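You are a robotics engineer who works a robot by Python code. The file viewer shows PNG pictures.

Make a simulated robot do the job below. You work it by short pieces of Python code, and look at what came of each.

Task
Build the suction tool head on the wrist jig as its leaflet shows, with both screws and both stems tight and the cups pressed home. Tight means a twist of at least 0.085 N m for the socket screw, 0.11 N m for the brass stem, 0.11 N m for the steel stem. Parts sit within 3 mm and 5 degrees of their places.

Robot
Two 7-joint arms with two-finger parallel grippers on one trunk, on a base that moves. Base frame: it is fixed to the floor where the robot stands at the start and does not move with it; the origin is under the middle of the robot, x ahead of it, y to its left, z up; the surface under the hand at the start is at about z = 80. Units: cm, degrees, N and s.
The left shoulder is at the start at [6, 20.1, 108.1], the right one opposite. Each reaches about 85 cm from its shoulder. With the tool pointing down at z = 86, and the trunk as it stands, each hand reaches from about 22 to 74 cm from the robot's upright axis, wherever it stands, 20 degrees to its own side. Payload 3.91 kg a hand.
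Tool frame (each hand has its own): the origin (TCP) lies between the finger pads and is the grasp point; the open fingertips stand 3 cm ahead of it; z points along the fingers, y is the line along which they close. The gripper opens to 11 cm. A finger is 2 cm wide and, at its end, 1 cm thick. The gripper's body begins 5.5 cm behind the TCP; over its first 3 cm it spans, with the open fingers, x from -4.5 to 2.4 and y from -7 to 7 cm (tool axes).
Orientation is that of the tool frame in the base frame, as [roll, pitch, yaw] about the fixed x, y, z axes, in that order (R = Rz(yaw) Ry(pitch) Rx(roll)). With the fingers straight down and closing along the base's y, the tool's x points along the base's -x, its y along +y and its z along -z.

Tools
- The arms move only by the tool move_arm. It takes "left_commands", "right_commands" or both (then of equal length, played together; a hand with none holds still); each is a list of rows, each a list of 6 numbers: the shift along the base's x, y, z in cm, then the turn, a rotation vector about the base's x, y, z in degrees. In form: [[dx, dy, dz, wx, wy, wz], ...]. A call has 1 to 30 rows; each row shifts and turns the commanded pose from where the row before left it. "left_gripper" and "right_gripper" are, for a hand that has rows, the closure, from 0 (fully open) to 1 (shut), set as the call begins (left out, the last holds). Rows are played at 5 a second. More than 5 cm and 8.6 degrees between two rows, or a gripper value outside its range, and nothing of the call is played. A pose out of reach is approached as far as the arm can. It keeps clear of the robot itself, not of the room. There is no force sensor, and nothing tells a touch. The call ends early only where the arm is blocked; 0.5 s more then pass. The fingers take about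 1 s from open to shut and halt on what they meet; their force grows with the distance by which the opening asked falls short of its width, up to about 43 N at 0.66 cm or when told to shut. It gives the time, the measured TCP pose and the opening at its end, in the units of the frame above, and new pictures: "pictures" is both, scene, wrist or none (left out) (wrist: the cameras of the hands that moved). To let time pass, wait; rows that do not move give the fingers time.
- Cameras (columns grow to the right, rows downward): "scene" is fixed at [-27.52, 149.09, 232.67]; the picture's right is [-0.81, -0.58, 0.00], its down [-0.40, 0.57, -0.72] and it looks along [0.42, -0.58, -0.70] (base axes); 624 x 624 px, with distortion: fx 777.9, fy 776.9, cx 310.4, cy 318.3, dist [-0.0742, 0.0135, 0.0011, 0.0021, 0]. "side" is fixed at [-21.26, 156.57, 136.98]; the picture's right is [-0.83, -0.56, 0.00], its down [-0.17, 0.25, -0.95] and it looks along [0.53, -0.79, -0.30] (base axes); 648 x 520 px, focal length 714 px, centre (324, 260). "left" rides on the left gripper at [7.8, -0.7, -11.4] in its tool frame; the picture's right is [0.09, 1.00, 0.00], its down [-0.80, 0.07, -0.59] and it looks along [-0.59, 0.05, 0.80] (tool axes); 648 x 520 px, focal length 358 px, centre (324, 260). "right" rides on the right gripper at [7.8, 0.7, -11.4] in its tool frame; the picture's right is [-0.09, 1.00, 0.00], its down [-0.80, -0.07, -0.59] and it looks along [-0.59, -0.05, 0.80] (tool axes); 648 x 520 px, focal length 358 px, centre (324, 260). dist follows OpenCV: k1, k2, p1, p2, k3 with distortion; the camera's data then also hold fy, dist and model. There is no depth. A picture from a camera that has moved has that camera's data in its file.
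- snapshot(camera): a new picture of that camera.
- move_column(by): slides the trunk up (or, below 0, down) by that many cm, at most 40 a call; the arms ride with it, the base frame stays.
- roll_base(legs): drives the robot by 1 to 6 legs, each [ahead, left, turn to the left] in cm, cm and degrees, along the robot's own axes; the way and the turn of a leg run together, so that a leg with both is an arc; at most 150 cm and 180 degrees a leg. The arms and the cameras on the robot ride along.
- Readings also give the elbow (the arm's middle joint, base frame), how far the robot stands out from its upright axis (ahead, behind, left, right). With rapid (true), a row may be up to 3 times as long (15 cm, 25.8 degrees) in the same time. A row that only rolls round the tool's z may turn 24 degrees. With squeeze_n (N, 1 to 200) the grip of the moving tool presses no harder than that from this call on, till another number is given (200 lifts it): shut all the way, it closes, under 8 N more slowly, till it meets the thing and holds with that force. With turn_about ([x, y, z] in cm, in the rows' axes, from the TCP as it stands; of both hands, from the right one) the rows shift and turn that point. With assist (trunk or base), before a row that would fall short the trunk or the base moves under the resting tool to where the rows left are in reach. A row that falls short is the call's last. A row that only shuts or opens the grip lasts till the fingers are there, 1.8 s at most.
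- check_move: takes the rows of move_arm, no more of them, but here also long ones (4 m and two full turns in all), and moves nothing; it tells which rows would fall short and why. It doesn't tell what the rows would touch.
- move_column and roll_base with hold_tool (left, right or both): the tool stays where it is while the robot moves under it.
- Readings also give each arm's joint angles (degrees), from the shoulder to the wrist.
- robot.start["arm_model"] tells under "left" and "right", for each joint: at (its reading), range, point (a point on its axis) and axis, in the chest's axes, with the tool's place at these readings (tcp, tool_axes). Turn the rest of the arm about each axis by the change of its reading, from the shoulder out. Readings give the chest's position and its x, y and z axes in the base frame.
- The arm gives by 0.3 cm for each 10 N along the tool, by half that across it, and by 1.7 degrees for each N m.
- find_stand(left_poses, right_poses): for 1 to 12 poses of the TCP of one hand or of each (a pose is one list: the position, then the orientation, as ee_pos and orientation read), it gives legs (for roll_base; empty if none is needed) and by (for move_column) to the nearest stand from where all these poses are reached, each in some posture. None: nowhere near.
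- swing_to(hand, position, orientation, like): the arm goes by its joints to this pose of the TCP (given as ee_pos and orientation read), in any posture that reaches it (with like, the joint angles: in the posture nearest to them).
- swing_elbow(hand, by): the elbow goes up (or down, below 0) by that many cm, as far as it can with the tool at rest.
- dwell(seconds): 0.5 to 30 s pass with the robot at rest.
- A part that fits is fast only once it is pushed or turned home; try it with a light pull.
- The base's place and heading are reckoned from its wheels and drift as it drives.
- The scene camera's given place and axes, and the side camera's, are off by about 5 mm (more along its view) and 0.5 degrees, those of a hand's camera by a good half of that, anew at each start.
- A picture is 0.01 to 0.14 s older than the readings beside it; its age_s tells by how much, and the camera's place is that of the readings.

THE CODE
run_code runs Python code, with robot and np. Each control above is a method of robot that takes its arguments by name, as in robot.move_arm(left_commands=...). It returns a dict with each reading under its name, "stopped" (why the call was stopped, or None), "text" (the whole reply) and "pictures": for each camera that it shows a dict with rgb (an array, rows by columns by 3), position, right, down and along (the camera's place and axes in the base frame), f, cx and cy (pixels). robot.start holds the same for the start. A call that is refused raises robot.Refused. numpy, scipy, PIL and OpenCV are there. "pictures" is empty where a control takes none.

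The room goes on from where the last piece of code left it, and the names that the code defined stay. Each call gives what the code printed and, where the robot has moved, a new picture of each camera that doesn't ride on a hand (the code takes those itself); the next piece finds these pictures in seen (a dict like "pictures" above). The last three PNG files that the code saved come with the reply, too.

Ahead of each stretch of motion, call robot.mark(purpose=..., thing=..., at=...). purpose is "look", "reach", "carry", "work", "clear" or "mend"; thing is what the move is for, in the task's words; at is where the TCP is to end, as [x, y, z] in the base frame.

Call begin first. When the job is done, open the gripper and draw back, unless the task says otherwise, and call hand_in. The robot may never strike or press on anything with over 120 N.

Request:
begin()

```text
The code runs in /workdir/runs/start0.
t: 0.0
left_ee_pos: [42.8, 11.93, 110.05]
left_orientation: [180.0, 0.0, 180.0]
left_width: 11.0
left_joint angles: [-22.3, 20.1, 0.4, 95.3, -19.4, 73.4, 29.8]
left_elbow: [17.07, 26.95, 139.49]
right_ee_pos: [39.49, -20.4, 109.69]
right_orientation: [-179.9, -0.1, 180.0]
right_width: 10.99
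right_joint angles: [-3.9, 9.7, 9.8, 103.9, -22.2, 72.7, 21.4]
right_elbow: [11.63, -30.88, 139.6]
trunk travel left (down, up): [-52.5, 6.5]
robot x, y, heading: [-0.12, 0.19, -0.1]
stands out: [48.0, 28.7, 33.8, 38.2]
chest position: [0.19, 0.04, 108.09]
chest axes: [[1.0, 0.0, -0.0015], [0.0, 1.0, 0.0002], [0.0015, -0.0002, 1.0]]
at 0 s; pictures: scene, side
```

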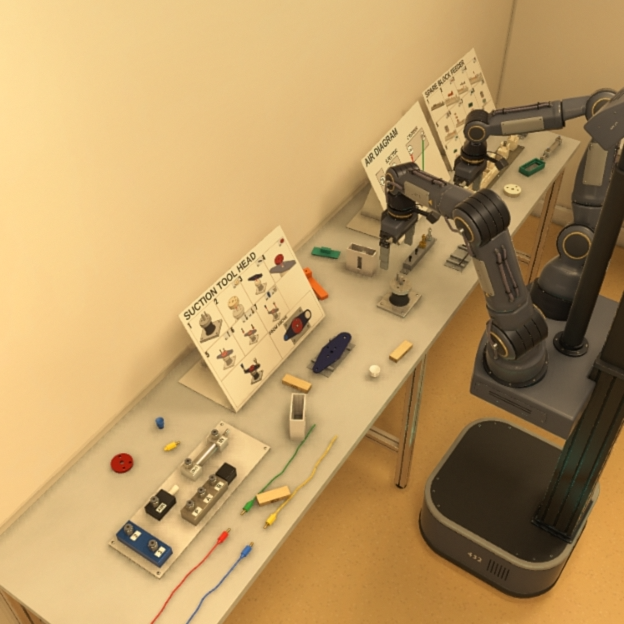

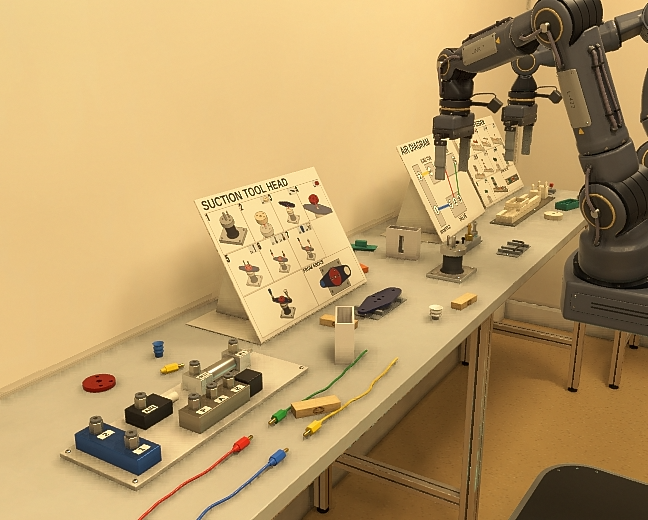

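```python
from PIL import Image
import cv2, json
print(robot.start.keys())
print({k:v for k,v in robot.start.items() if k not in ('pictures','text')})
P={}
for c in ['scene','side','left','right']:
    r=robot.snapshot(camera=c)
    p=r['pictures'][c]; P[c]=p
    print(c,{k:v for k,v in p.items() if k!='rgb'})
def save(p,name,crop=None,s=2):
    im=Image.fromarray(p['rgb'] if isinstance(p,dict) else p)
    if crop: im=im.crop(crop)
    im=im.resize((int(im.width*s),int(im.height*s)),Image.LANCZOS)
    im.save(name)
save(P['left'],'l.png');save(P['right'],'r.png');save(P['side'],'s.png',(180,150,380,350),6)
```

```text
dict_keys(['stopped', 'text', 't', 'left_ee_pos', 'left_orientation', 'left_width', 'left_joint angles', 'left_elbow', 'right_ee_pos', 'right_orientation', 'right_width', 'right_joint angles', 'right_elbow', 'trunk travel left (down, up)', 'robot x, y, heading', 'stands out', 'chest position', 'chest axes', 'pictures', 'arm_model'])
{'stopped': None, 't': 0.0, 'left_ee_pos': [42.8, 11.93, 110.05], 'left_orientation': [180.0, 0.0, 180.0], 'left_width': 11.0, 'left_joint angles': [-22.3, 20.1, 0.4, 95.3, -19.4, 73.4, 29.8], 'left_elbow': [17.07, 26.95, 139.49], 'right_ee_pos': [39.49, -20.4, 109.69], 'right_orientation': [-179.9, -0.1, 180.0], 'right_width': 10.99, 'right_joint angles': [-3.9, 9.7, 9.8, 103.9, -22.2, 72.7, 21.4], 'right_elbow': [11.63, -30.88, 139.6], 'trunk travel left (down, up)': [-52.5, 6.5], 'robot x, y, heading': [-0.12, 0.19, -0.1], 'stands out': [48.0, 28.7, 33.8, 38.2], 'chest position': [0.19, 0.04, 108.09], 'chest axes': [[1.0, 0.0, -0.0015], [0.0, 1.0, 0.0002], [0.0015, -0.0002, 1.0]], 'arm_model': {'left': {'at': [-22.33, 20.15, 0.41, 95.35, -19.43, 73.43, 29.77], 'range': [[-129.0, 129.0], [-84.0, 118.0], [-147.0, 147.0], [2.0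, 152.0], [-164.0, 164.0], [-115.0, 115.0], [-172.0, 172.0]], 'point': [[5.86, 14.64, -15.09], [5.83, 20.16, 0.03], [9.05, 22.18, 9.43], [16.56, 26.9, 31.37], [24.87, 22.14, 28.54], [42.53, 12.05, 22.53], [42.55, 12.04, 15.53]], 'axis': [[-0.0014, 0.3431, 0.9393], [0.3804, 0.8689, -0.3168], [-0.3172, -0.1992, -0.9272], [0.3866, 0.8656, -0.3182], [-0.8327, 0.476, 0.2831], [0.4965, 0.868, 0.0009], [-0.0023, 0.0003, 1.0]], 'slides': [False, False, False, False, False, False, False], 'tcp': [42.58, 12.04, 2.03], 'tool_axes': [[-1.0, -0.0001, -0.0023], [-0.0001, 1.0, -0.0003], [0.0023, -0.0003, -1.0]]}, 'right': {'at': [-3.86, 9.73, 9.78, 103.86, -22.18, 72.71, 21.42], 'range': [[-129.0, 129.0], [-84.0, 118.0], [-147.0, 147.0], [2.0, 152.0], [-164.0, 164.0], [-115.0, 115.0], [-172.0, 172.0]], 'point': [[5.86, -14.6, -15.08], [5.83, -20.12, 0.04], [7.53, -23.43, 9.47], [11.49, -31.17, 31.47], [20.37, -27.7, 28.53], [39.25, -20.31, 22.26], [39.27, -20.32, 15.26]], 'axis': [[0.0014, 0.3427, -0.9395], [-0.0678, 0.9373, 0.3418], [0.1673, -0.3271, 0.9301], [-0.234, 0.9033, 0.3597], [0.8898, 0.348, -0.2952], [-0.3646, 0.9312, -0.001], [0.0023, -0.0002, -1.0]], 'slides': [False, False, False, False, False, False, False], 'tcp': [39.3, -20.32, 1.76], 'tool_axes': [[-1.0, 0.0007, -0.0023], [0.0007, 1.0, -0.0002], [0.0023, -0.0002, -1.0]]}}}
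scene {'position': array([-27.52, 149.09, 232.67]), 'right': array([-0.8145, -0.5802,  0.    ]), 'down': array([-0.4046,  0.568 , -0.7167]), 'along': array([ 0.4158, -0.5837, -0.6974]), 'f': 777.9, 'cx': 310.4, 'cy': 318.3, 'fy': 776.9, 'dist': array([-0.0742,  0.0135,  0.0011,  0.0021,  0.    ]), 'model': 'radial', 'age_s': 0.089}
side {'position': array([-21.26, 156.57, 136.98]), 'right': array([-0.83  , -0.5577,  0.    ]), 'down': array([-0.1678,  0.2497, -0.9537]), 'along': array([ 0.5319, -0.7916, -0.3008]), 'f': 714.3, 'cx': 324.0, 'cy': 260.0, 'age_s': 0.097}
left {'position': array([ 35.27,  11.21, 121.35]), 'right': array([-8.660e-02,  9.962e-01,  5.000e-04]), 'down': array([0.8024, 0.0695, 0.5927]), 'along': array([ 0.5905,  0.0518, -0.8054]), 'f': 357.7, 'cx': 324.0, 'cy': 260.0, 'age_s': 0.096}
right {'position': array([ 31.92, -19.83, 121.04]), 'right': array([8.850e-02, 9.961e-01, 2.000e-04]), 'down': array([ 0.8018, -0.0714,  0.5932]), 'along': array([ 0.5909, -0.0524, -0.805 ]), 'f': 357.7, 'cx': 324.0, 'cy': 260.0, 'age_s': 0.096}
at 0 s; pictures: l.png, r.png, s.png
```

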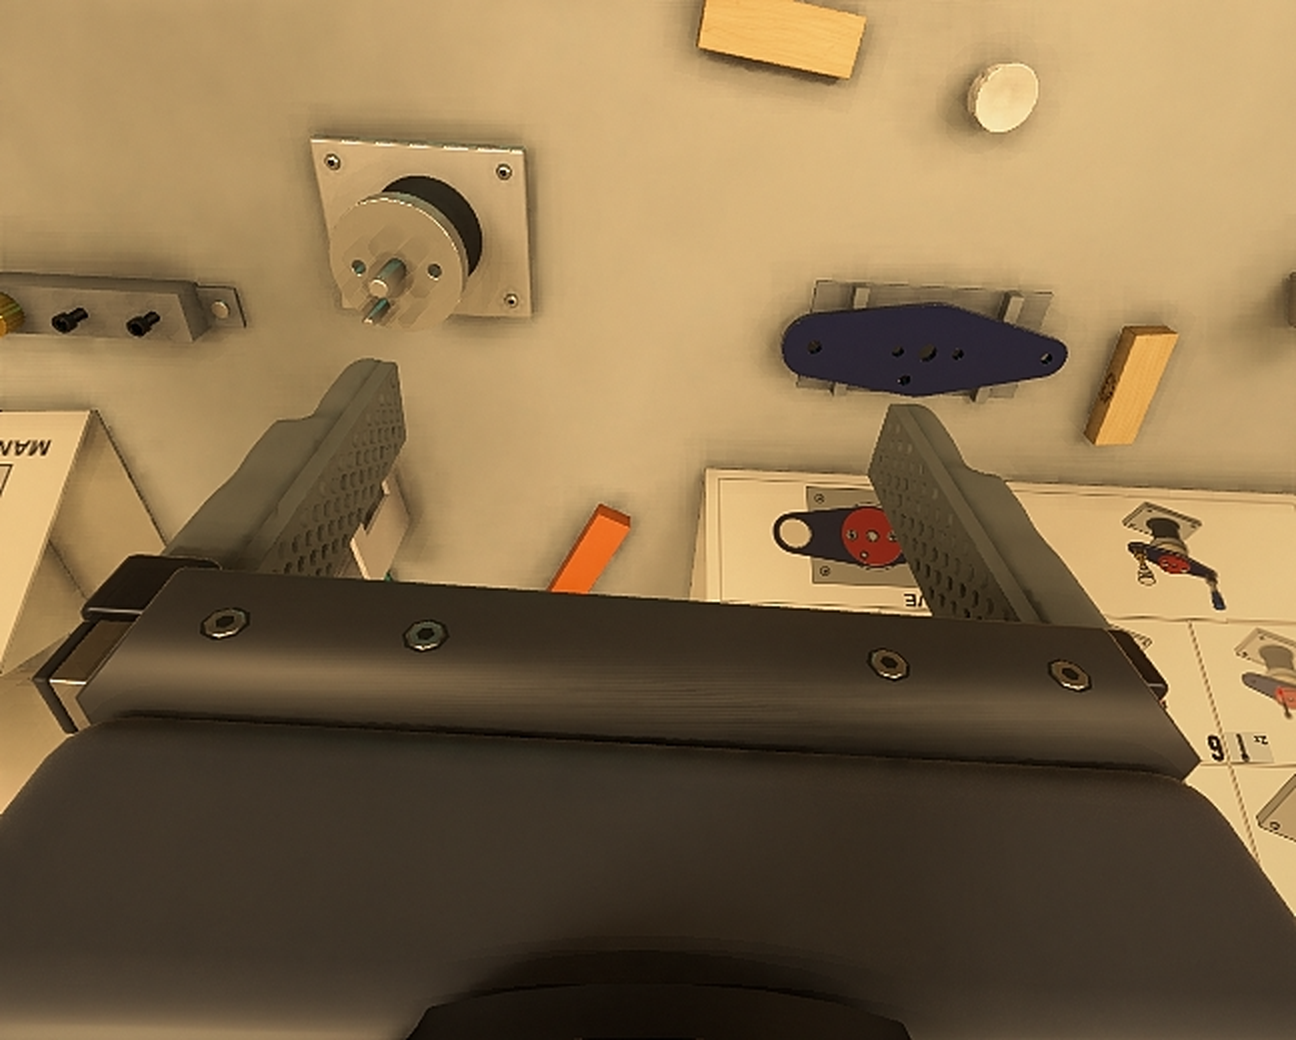

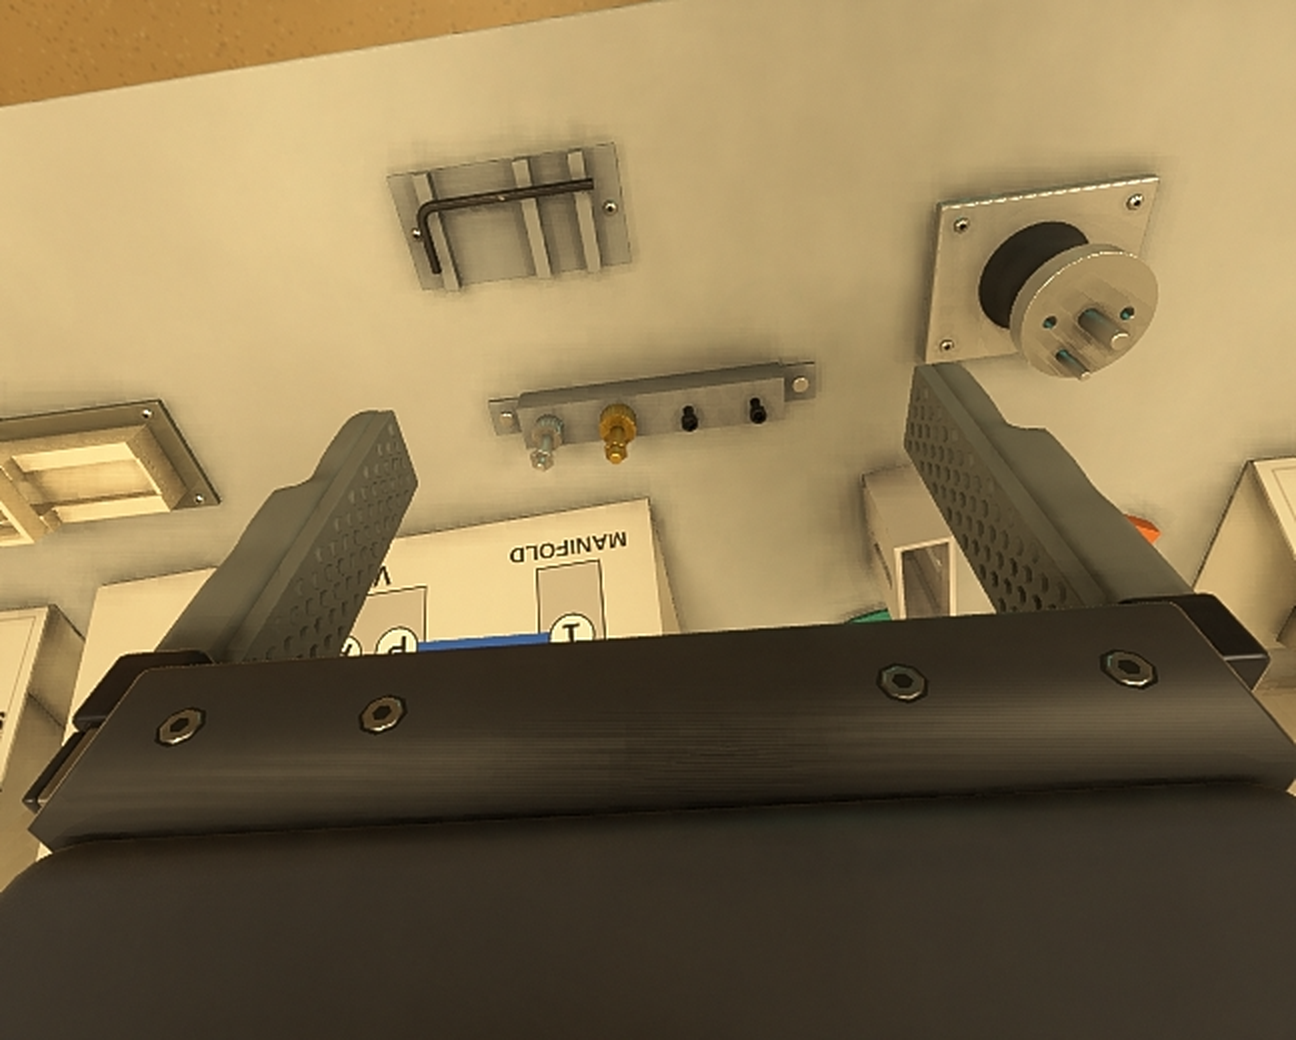

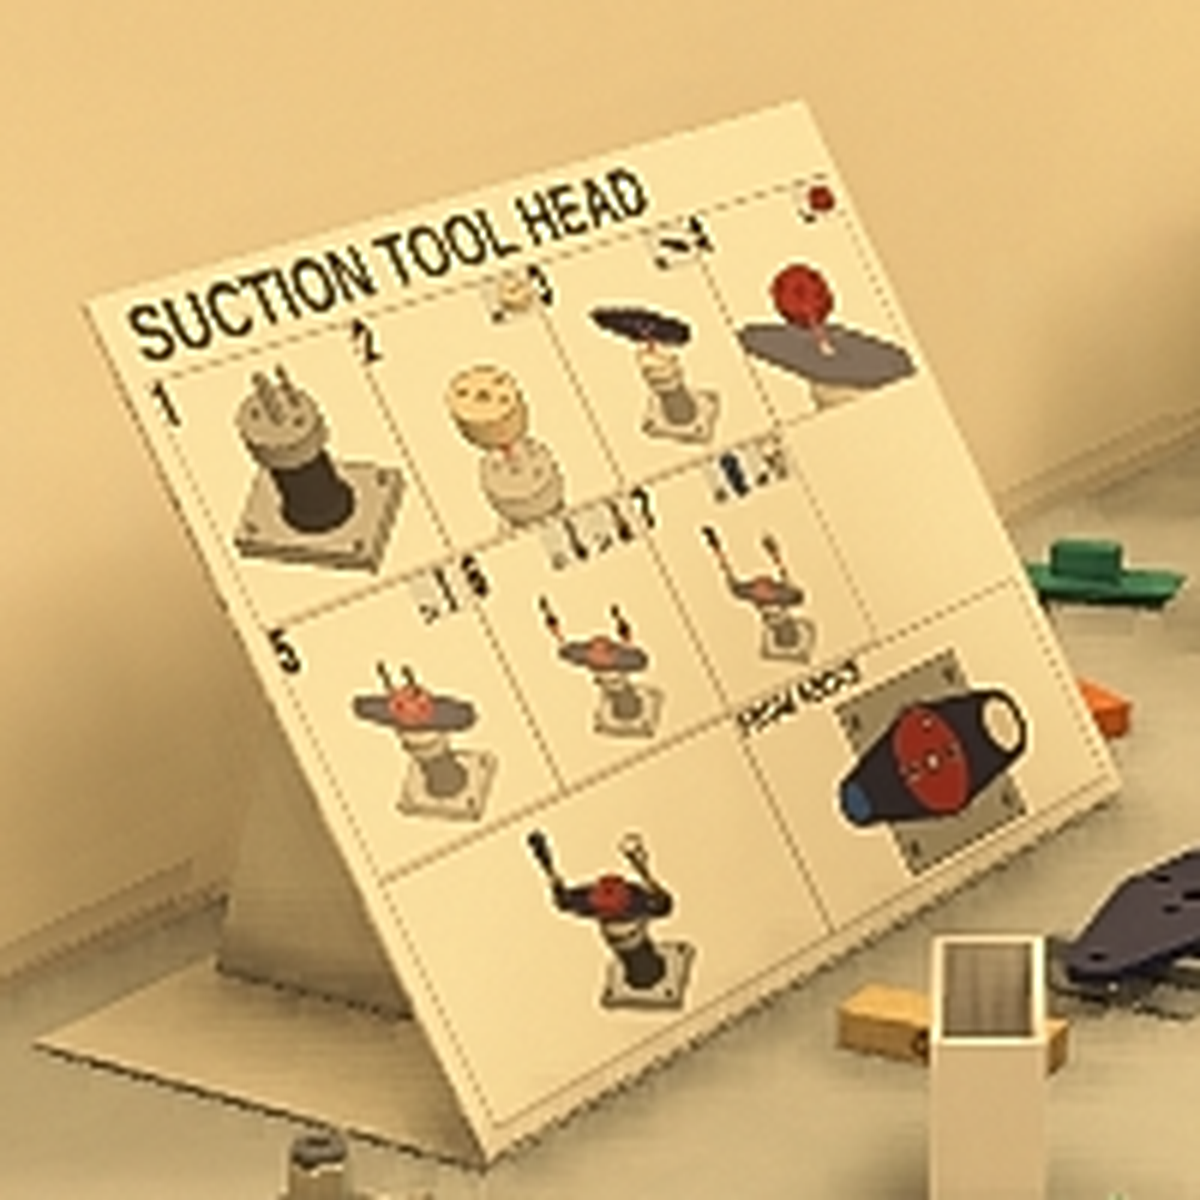

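```python
save(P['scene'],'a.png',(170,215,340,420),6)
save(P['scene'],'b.png',(330,40,600,330),4.5)
save(P['side'],'c.png',(330,160,600,350),5)
```

```text
at 0 s; pictures: a.png, b.png, c.png
```

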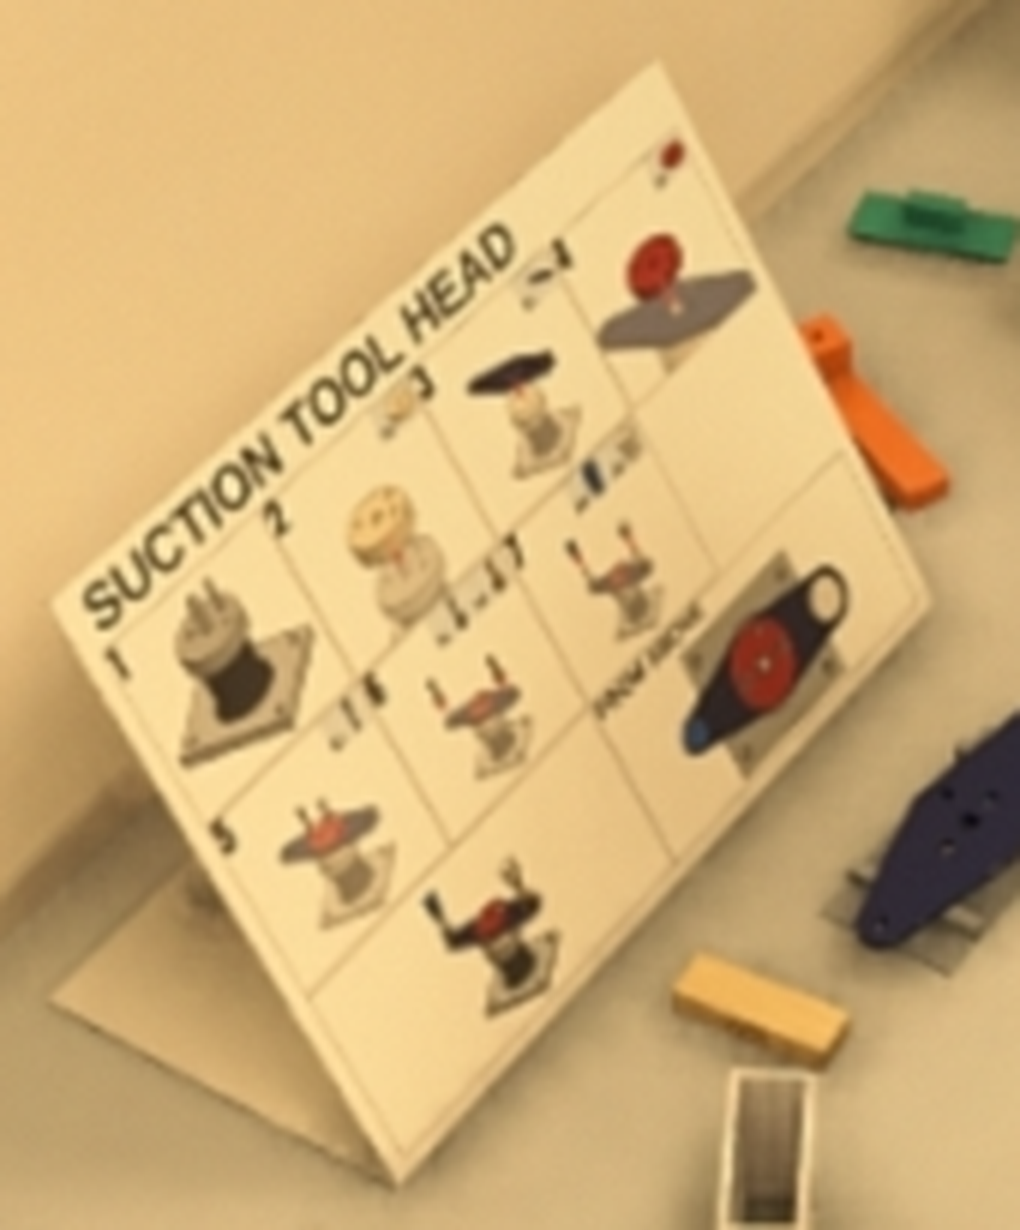

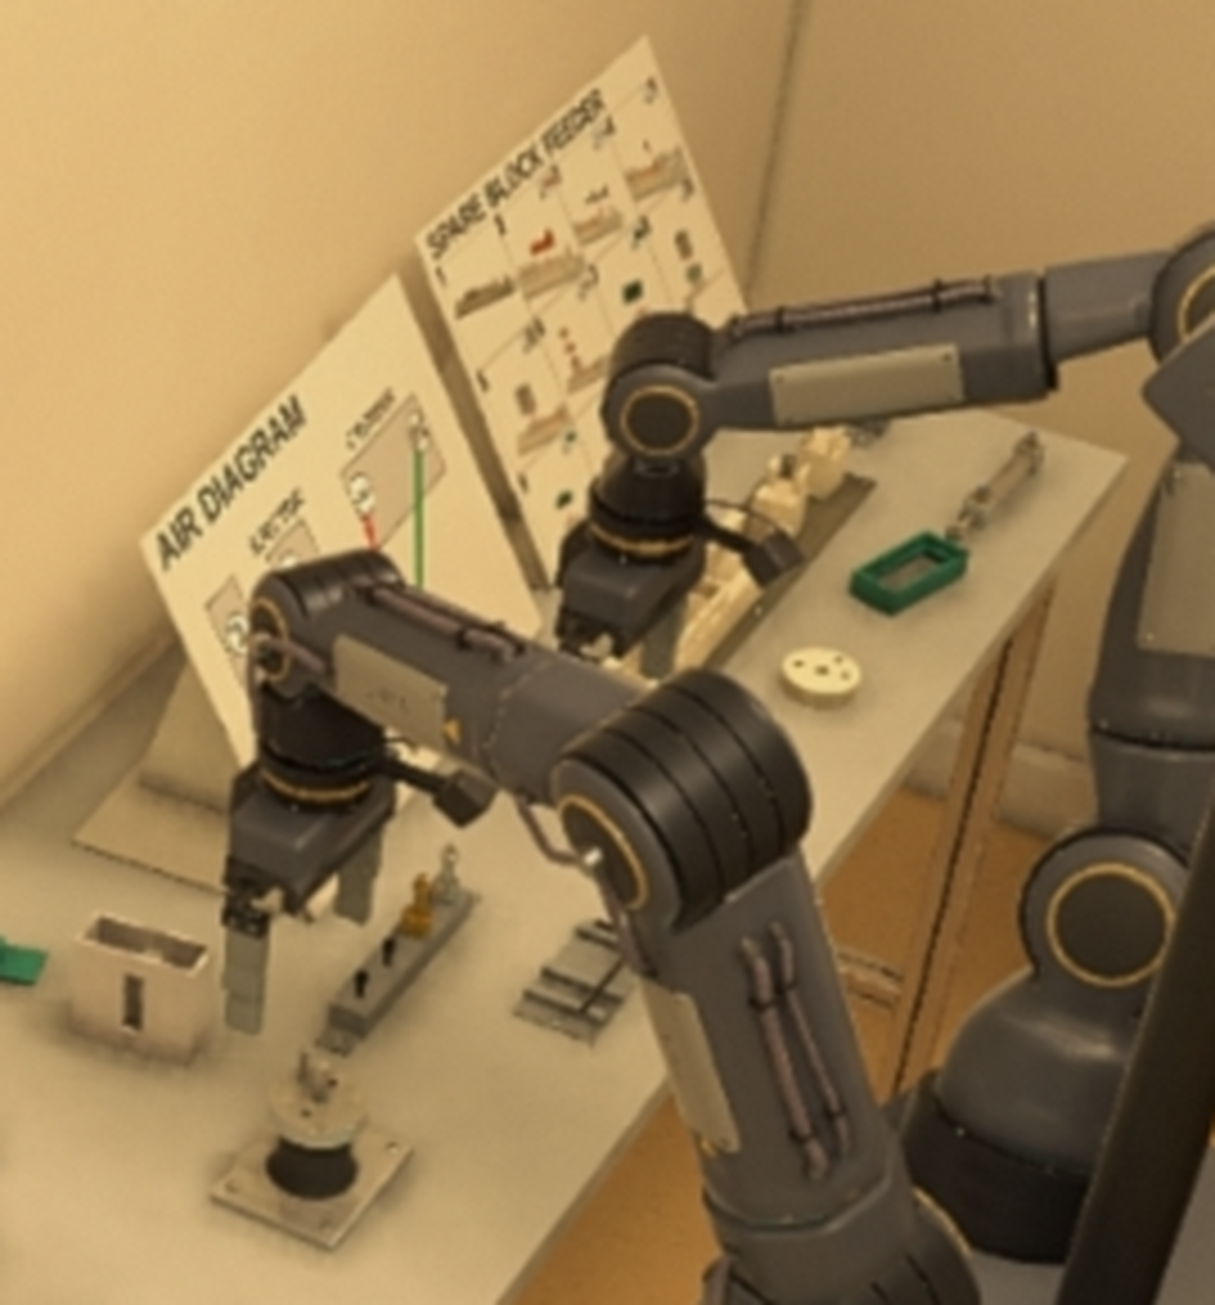

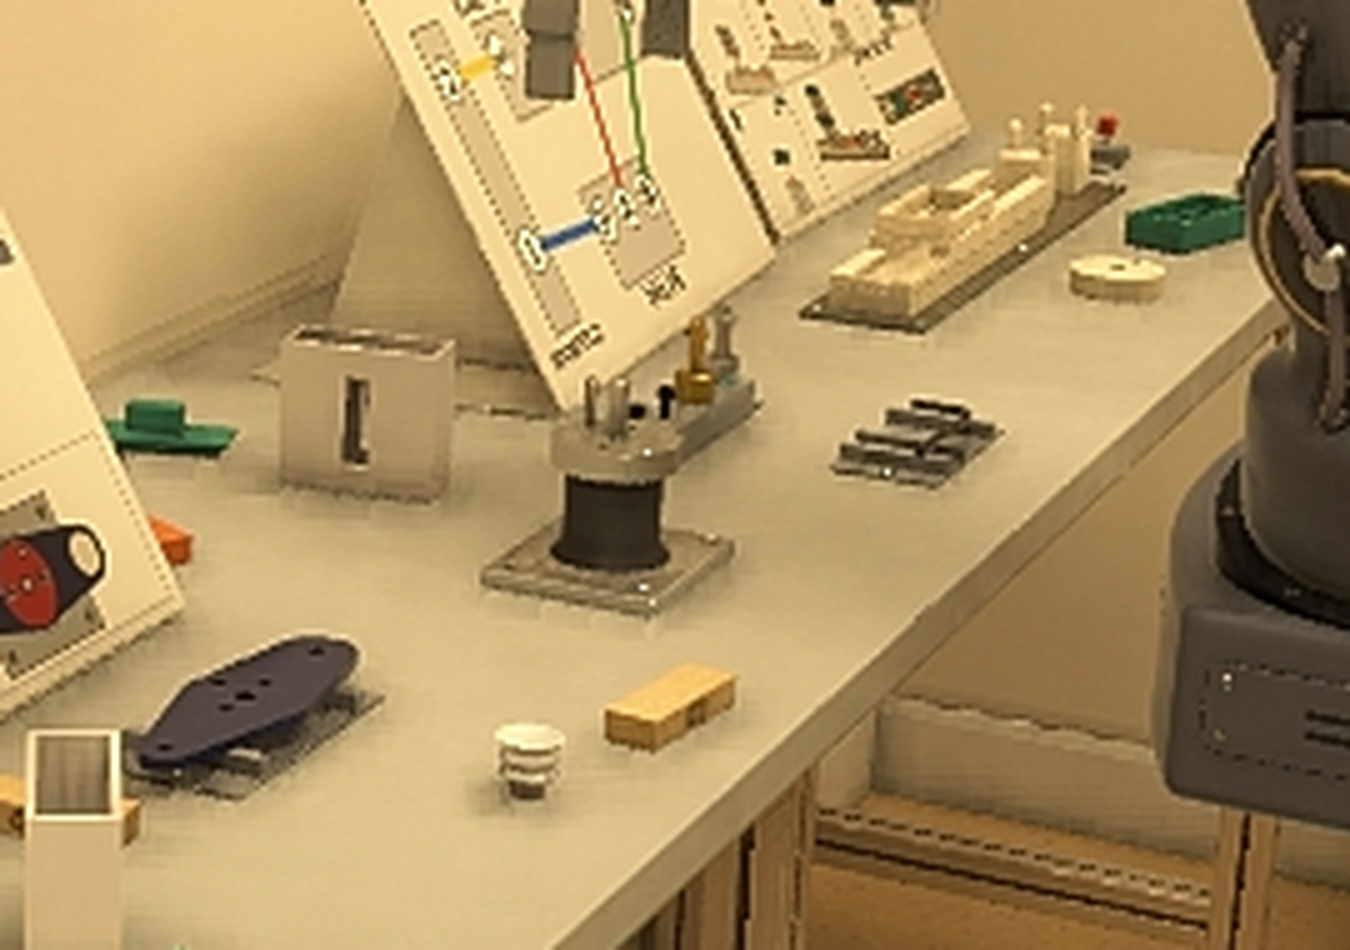

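```python
from scipy.spatial.transform import Rotation as Rot
np.set_printoptions(precision=2,suppress=True,linewidth=150)
def ray(p,u,v):
    if 'dist' in p:
        K=np.array([[p['f'],0,p['cx']],[0,p['fy'],p['cy']],[0,0,1]])
        x,y=cv2.undistortPoints(np.array([[[u,v]]],float),K,p['dist'])[0,0]
    else: x,y=(u-p['cx'])/p['f'],(v-p['cy'])/p['f']
    d=x*p['right']+y*p['down']+p['along']
    return np.array(p['position'],float),d/np.linalg.norm(d)
def onz(p,u,v,z):
    o,d=ray(p,u,v); return o+d*(z-o[2])/d[2]
def proj(p,X):
    X=np.atleast_2d(np.array(X,float))-p['position']
    c=np.stack([X@p['right'],X@p['down'],X@p['along']],1)
    if 'dist' in p:
        K=np.array([[p['f'],0,p['cx']],[0,p['fy'],p['cy']],[0,0,1]])
        uv=cv2.projectPoints(c,np.zeros(3),np.zeros(3),K,p['dist'])[0][:,0]
    else: uv=np.stack([p['cx']+p['f']*c[:,0]/c[:,2],p['cy']+p['f']*c[:,1]/c[:,2]],1)
    return uv if len(uv)>1 else uv[0]
def tri(*obs):
    A=np.zeros((3,3));b=np.zeros(3);rs=[]
    for p,u,v in obs:
        o,d=ray(p,u,v);M=np.eye(3)-np.outer(d,d);A+=M;b+=M@o;rs.append((o,M))
    X=np.linalg.solve(A,b)
    return X,np.array([np.linalg.norm(M@(X-o)) for o,M in rs])
L0,R0,S0,D0=P['left'],P['right'],P['scene'],P['side']
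for n,a,b in [('jigscrew1',(332,161),(961,225)),('jigscrew2',(504,172),(1135,201)),('boss top',(378,288),(1120,342)),('hole a',(358,268),(1049,322)),('hole b',(434,271),(1127,314)),('pin top',(369,321),(1085,375)),('screw1',(137,327),(758,415)),('screw2',(62,323),(689,424)),('rackscrew',(220,309),(800,384))]:
    print(n,*tri((L0,a[0]/2-.5,a[1]/2-.5),(R0,b[0]/2-.5,b[1]/2-.5)))
for n,a,b in [('red',(122,462),(99,381)),('blue',(160,421),(158,346)),('white',(375,369),(436,308)),('spacer',(512,188),(553,214)),('bar',(332,352),(379,299)),('yellow',(171,446),(171,368)),('leafTL',(178,315),(194,200)),('leafTR',(280,225),(314,166)),('leafBL',(236,413),(261,344)),('leafBR',(325,316),(367,283)),('hop',(298,405),(345,315))]:
    print(n,*tri((S0,*a),(D0,*b)))
```

```text
jigscrew1 [43.34 -4.22 81.19] [0.12 0.12]
jigscrew2 [42.98  4.51 81.35] [0.21 0.21]
boss top [46.53  0.33 90.12] [0.06 0.06]
hole a [46.65 -1.49 87.15] [0.13 0.13]
hole b [46.47  2.09 87.29] [0.1 0.1]
pin top [48.32 -0.48 89.57] [0.04 0.04]
screw1 [ 52.19 -15.24  83.76] [0. 0.]
screw2 [ 52.39 -19.28  83.71] [0.06 0.06]
rackscrew [ 52.03 -12.28  80.61] [0.04 0.04]
red [70.5  87.88 81.56] [0.1 0.1]
blue [70.82 74.17 82.73] [0.14 0.14]
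white [36.73 29.48 83.18] [0.4 0.4]
spacer [ 42.35 -67.14  82.73] [0.85 0.85]
bar [49.46 30.67 82.83] [0.31 0.31]
yellow [64.23 77.55 81.49] [0.17 0.17]
leafTL [ 72.79  60.98 107.29] [0.25 0.25]
leafTR [ 73.61  20.26 107.72] [0.39 0.39]
leafBL [58.   60.45 81.25] [0.27 0.27]
leafBR [59.6  18.9  81.09] [0.5 0.5]
hop [43.42 54.05 88.29] [0.34 0.34]
at 0 s; pictures: none, as the robot has not moved
```

```python
def savr(p,name,crop=None,s=2):
    im=Image.fromarray(p['rgb'])
    if crop: im=im.crop(crop)
    im=im.resize((int(im.width*s),int(im.height*s)),Image.LANCZOS).rotate(180)
    im.save(name)
savr(L0,'a.png',(340,225,648,440),4.5)
src=np.float32([[193.7,199.8],[313.5,166.3],[367,282.5],[260.8,344]])
dst=np.float32([[0,0],[1260,0],[1260,900],[0,900]])
H=cv2.getPerspectiveTransform(src-.5,dst)
Image.fromarray(cv2.warpPerspective(D0['rgb'],H,(1260,900),flags=cv2.INTER_CUBIC)).save('b.png')
save(R0,'c.png',(180,55,420,250),5.5)
```

```text
at 0 s; pictures: a.png, b.png, c.png
```

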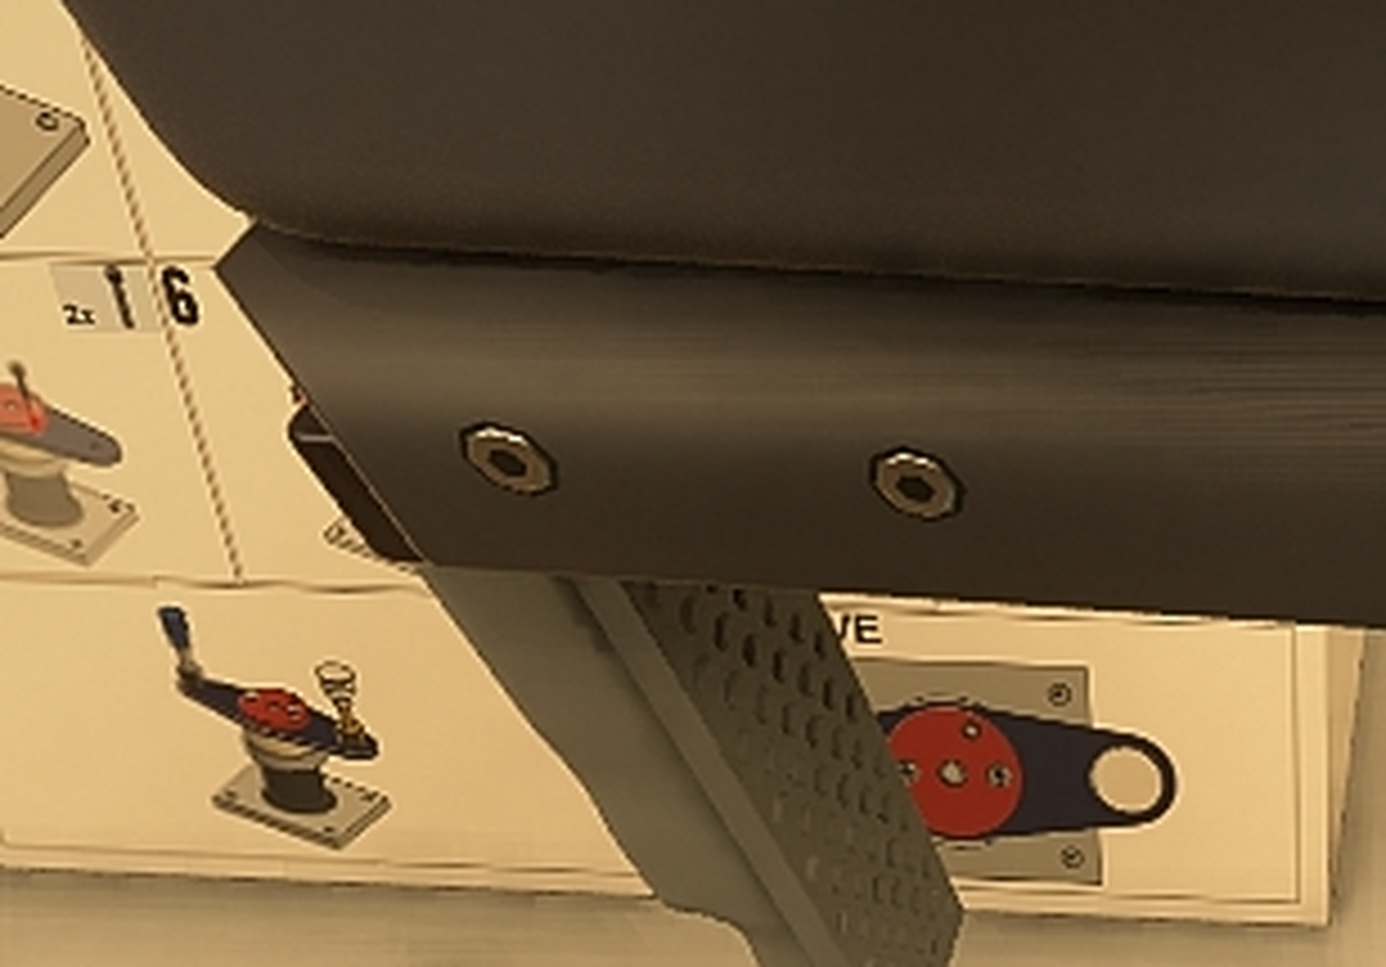

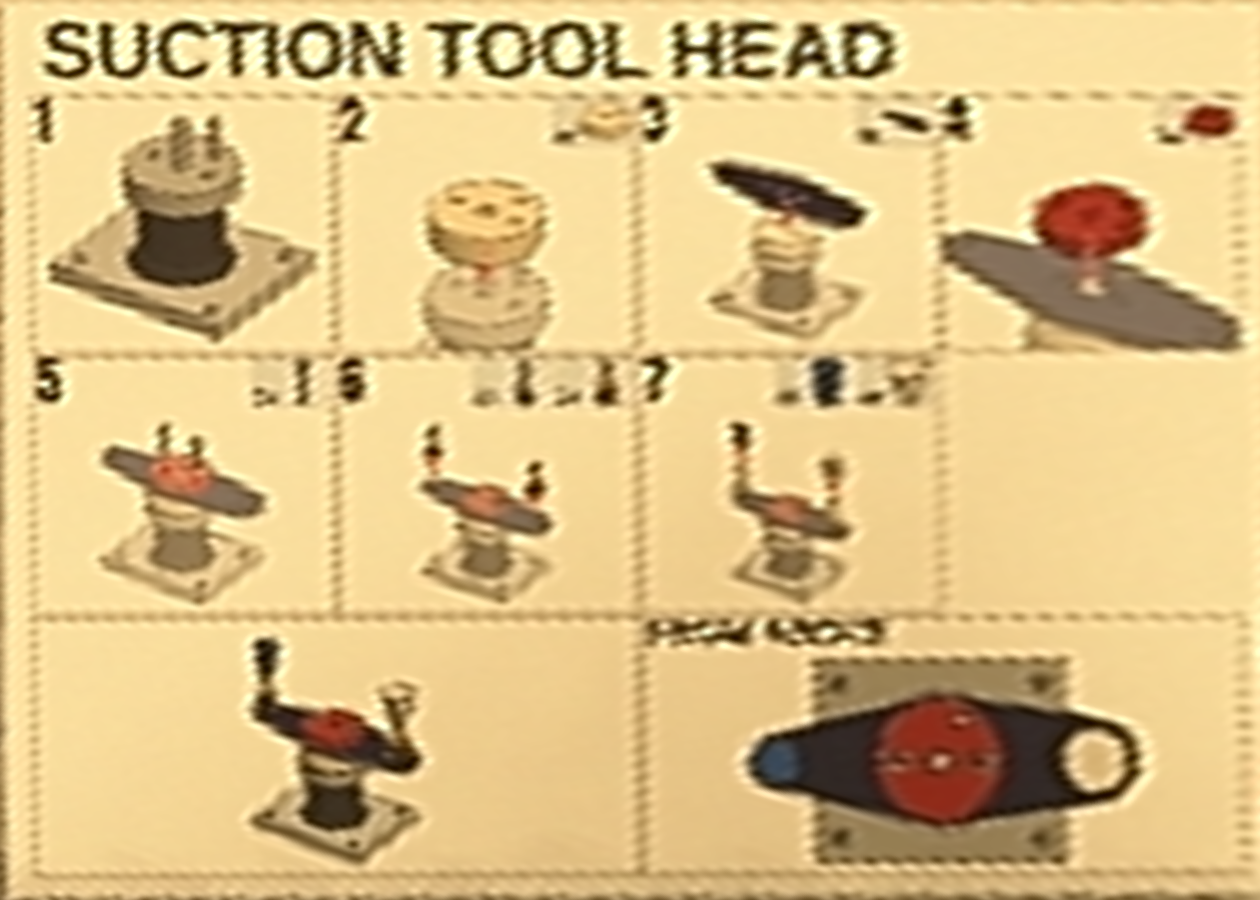

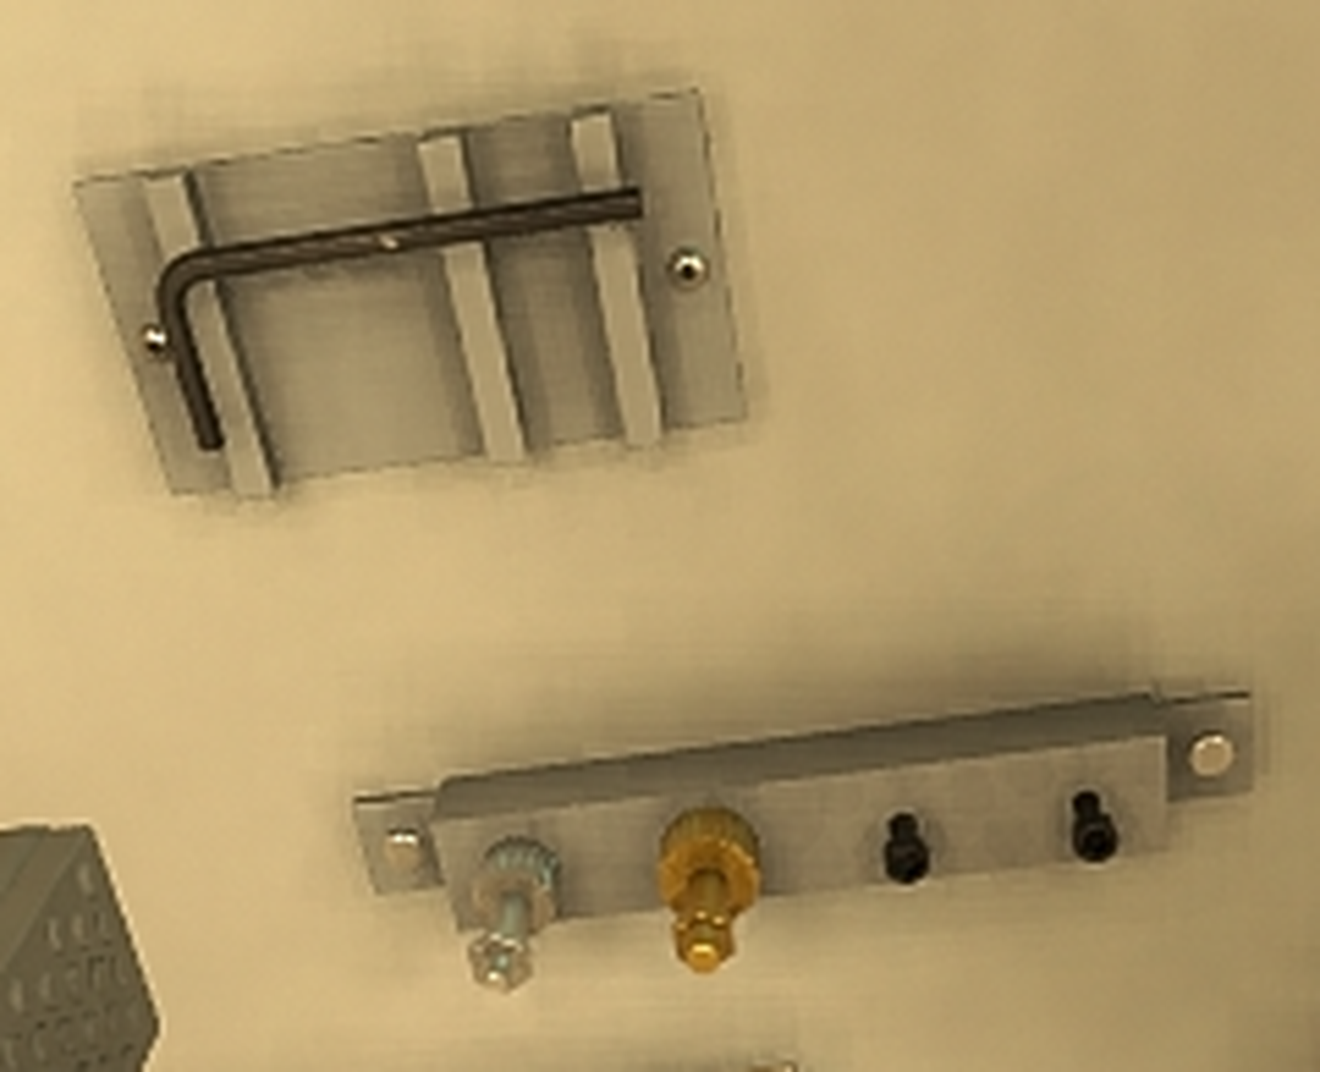

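```python
save(S0,'a.png',(497,175,529,203),24)
save(S0,'b.png',(100,405,190,480),12)
save(D0,'c.png',(70,330,200,400),9)
for n,(u,v) in dict(c=(822,669),pin=(823,654),l=(798,663),r=(845,676)).items():
    print(n,onz(S0,330+u/4.5-.5,40+v/4.5-.5,81.6))
for n,(u,v) in dict(c=(927,353),pin=(905,380),a=(897,351),b=(958,354),wide=(814,346),narrow=(1047,357)).items():
    print(n,onz(L0,u/2-.5,v/2-.5,82.8))
print(robot.find_stand(left_poses=[[70.5,87.9,83.3,180,0,180]]))
print(robot.find_stand(right_poses=[[42.3,-67,83.3,180,0,180]]))
```

```text
c [ 43.65 -68.62  81.6 ]
pin [ 44.43 -70.5   81.6 ]
l [ 45.47 -68.28  81.6 ]
r [ 41.85 -68.8   81.6 ]
c [50.31 28.46 82.8 ]
pin [52.05 27.71 82.8 ]
a [50.34 26.72 82.8 ]
b [50.21 30.24 82.8 ]
wide [50.45 21.94 82.8 ]
narrow [49.95 35.38 82.8 ]
{'stopped': None, 'text': 'legs: [[15.0, 52.5, 0.0]]\nby: 0.0', 'legs': [[15.0, 52.5, 0.0]], 'by': 0.0, 'pictures': {}}
{'stopped': None, 'text': 'legs: [[0.0, -15.0, 0.0]]\nby: 0.0', 'legs': [[0.0, -15.0, 0.0]], 'by': 0.0, 'pictures': {}}
at 0 s; pictures: scene, side, a.png, b.png, c.png
```

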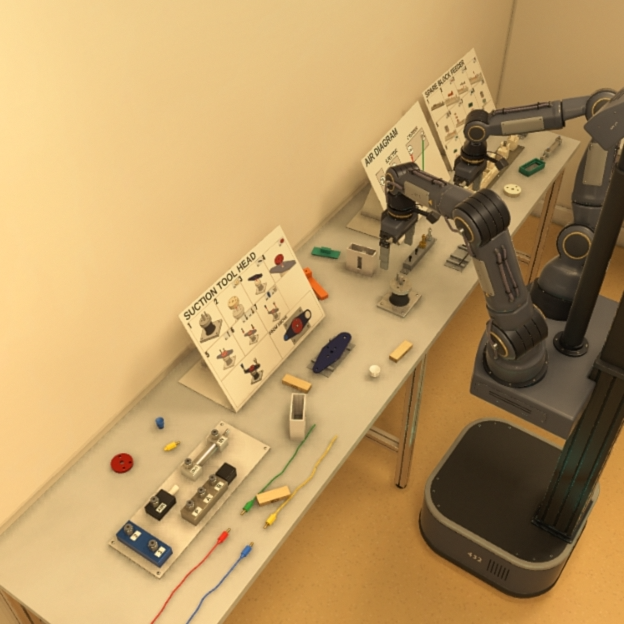

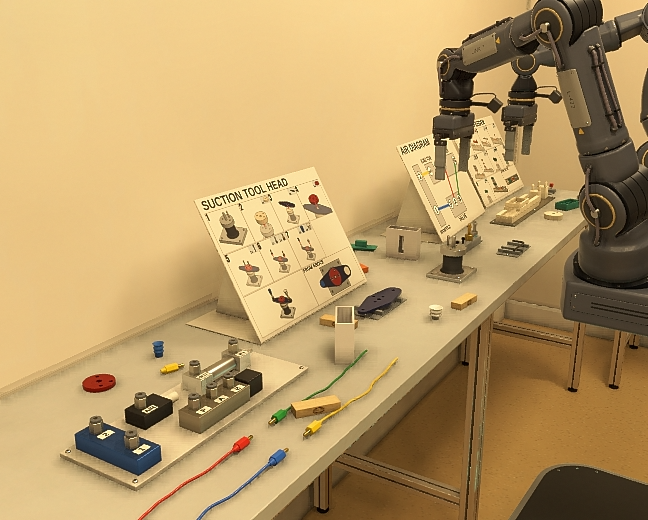

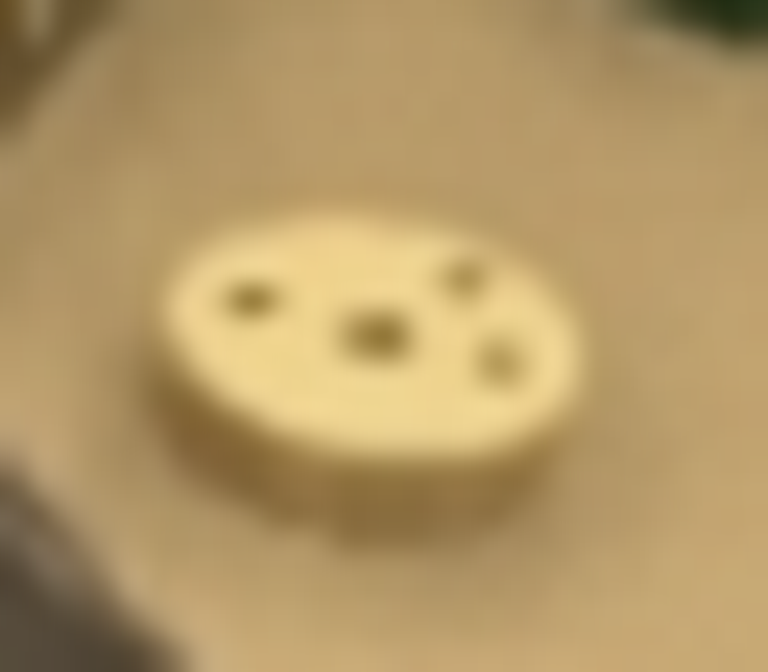

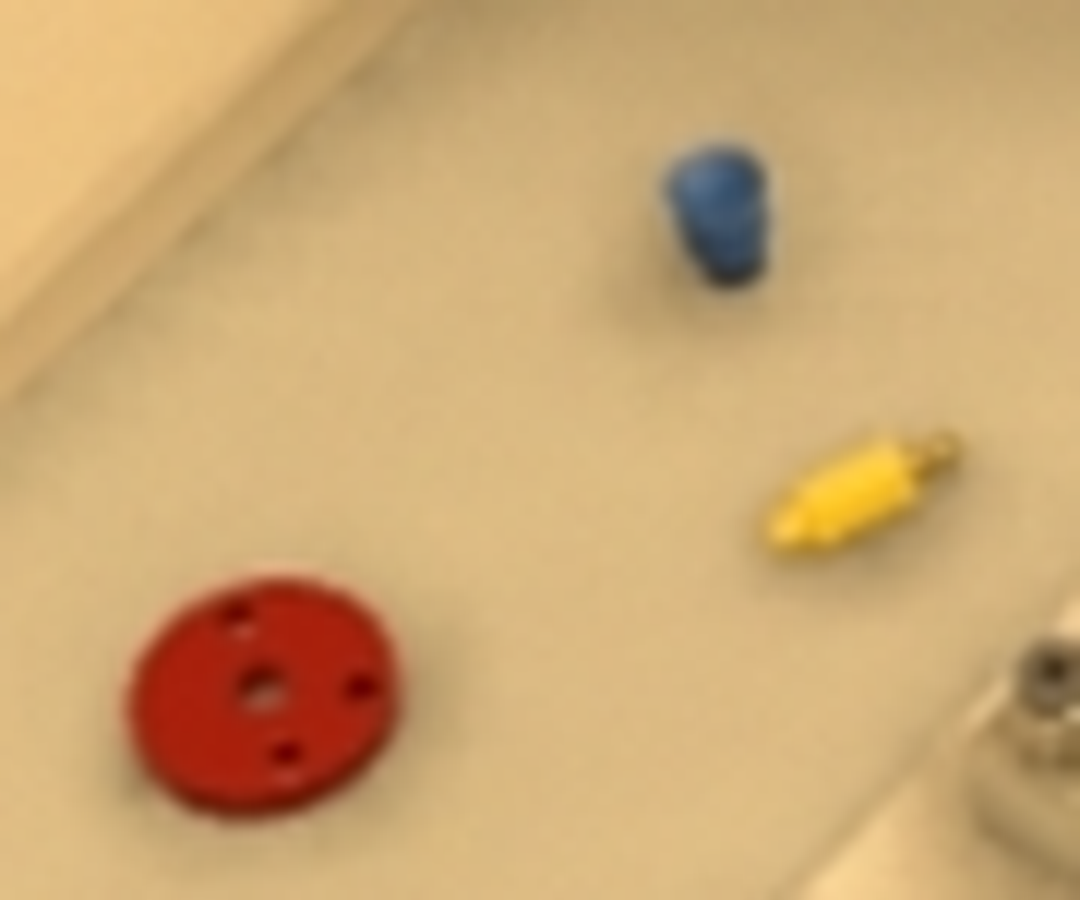

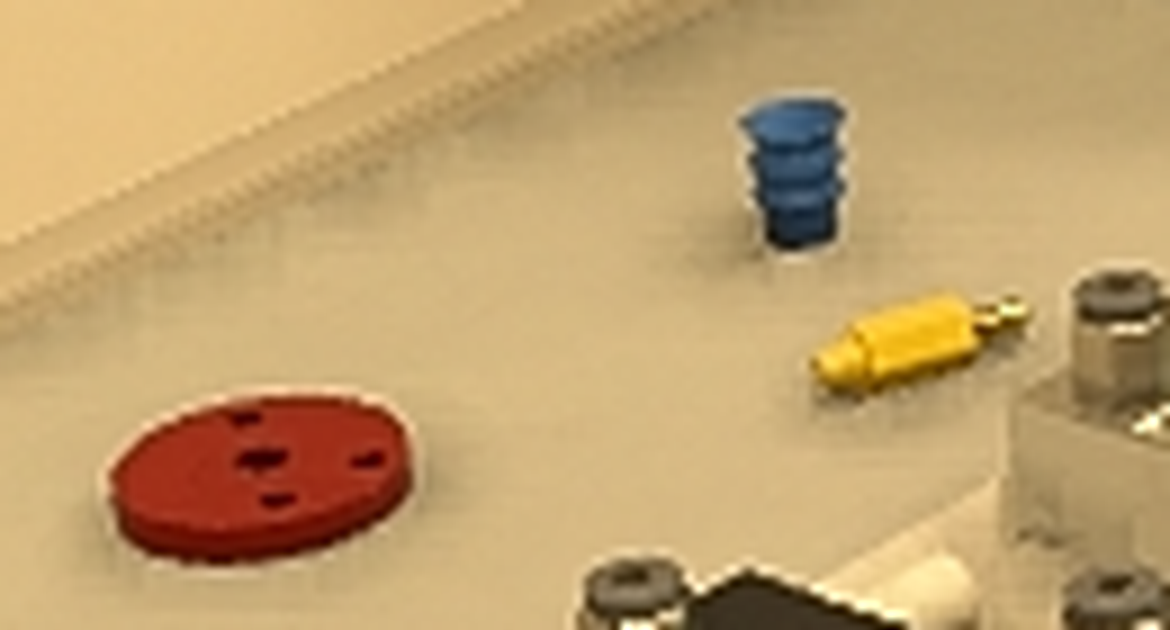

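```python
for n,(u,v) in dict(c=(377,336),pin=(463,277),far=(250,299),near=(498,361)).items():
    print(n,onz(S0,497+u/24-.5,175+v/24-.5,81.6))
for n,(u,v) in dict(c=(260,686),pin=(360,688),far=(236,614),near=(286,752)).items():
    print('red',n,onz(S0,100+u/12-.5,405+v/12-.5,81.0))
print('edge',onz(S0,215,623,80),onz(S0,430,345,80),onz(S0,580,142,80),onz(R0,0,53,80),onz(R0,335,0,80))
print('trunk',tri((S0,472,372),(D0,566,277)),tri((S0,473,393),(D0,563,317)))
DOWN=Rot.from_euler('xyz',[180,0,180],degrees=True)
def Y(yaw,pitch=0,roll=0):
    # tool down, turned by yaw about base z; pitch>0 leans the fingers toward the tool's front (away from the camera side)
    return Rot.from_euler('z',yaw,degrees=True)*Rot.from_euler('y',-pitch,degrees=True)*Rot.from_euler('x',roll,degrees=True)*DOWN
ST=robot.start
CMD={h:(np.array(ST[h+'_ee_pos'],float),Rot.from_euler('xyz',ST[h+'_orientation'],degrees=True)) for h in('left','right')}
def meas(h,r=None):
    r=r or ST
    return np.array(r[h+'_ee_pos'],float),Rot.from_euler('xyz',r[h+'_orientation'],degrees=True)
def longrows(h,wps):
    p,R=CMD[h];out=[]
    for q,Q in wps:
        q=np.array(q,float);out.append(list(q-p)+list((Q*R.inv()).as_rotvec(degrees=True)));p,R=q,Q
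    return [[float(x) for x in r] for r in out]
print(robot.check_move(right_commands=longrows('right',[((43,-68,95),Y(-60)),((43,-68,83.3),Y(-60))]))['text'])
```

```text
c [ 43.56 -68.45  81.6 ]
pin [ 43.18 -70.52  81.6 ]
far [ 45.41 -68.23  81.6 ]
near [ 41.9  -68.89  81.6 ]
red c [71.16 87.77 81.  ]
red pin [69.52 86.63 81.  ]
red far [72.8  86.81 81.  ]
red near [69.62 88.59 81.  ]
edge [ 27.94 104.6   80.  ] [30.96 10.92 80.  ] [  36.52 -113.85   80.  ] [ 33.59 -52.47  80.  ] [ 32.28 -18.83  80.  ]
trunk (array([12.64, 24.91, 93.29]), array([0.56, 0.56])) (array([12.25, 23.42, 84.61]), array([0.05, 0.05]))
every row is in reach
at 0 s; pictures: scene, side
```

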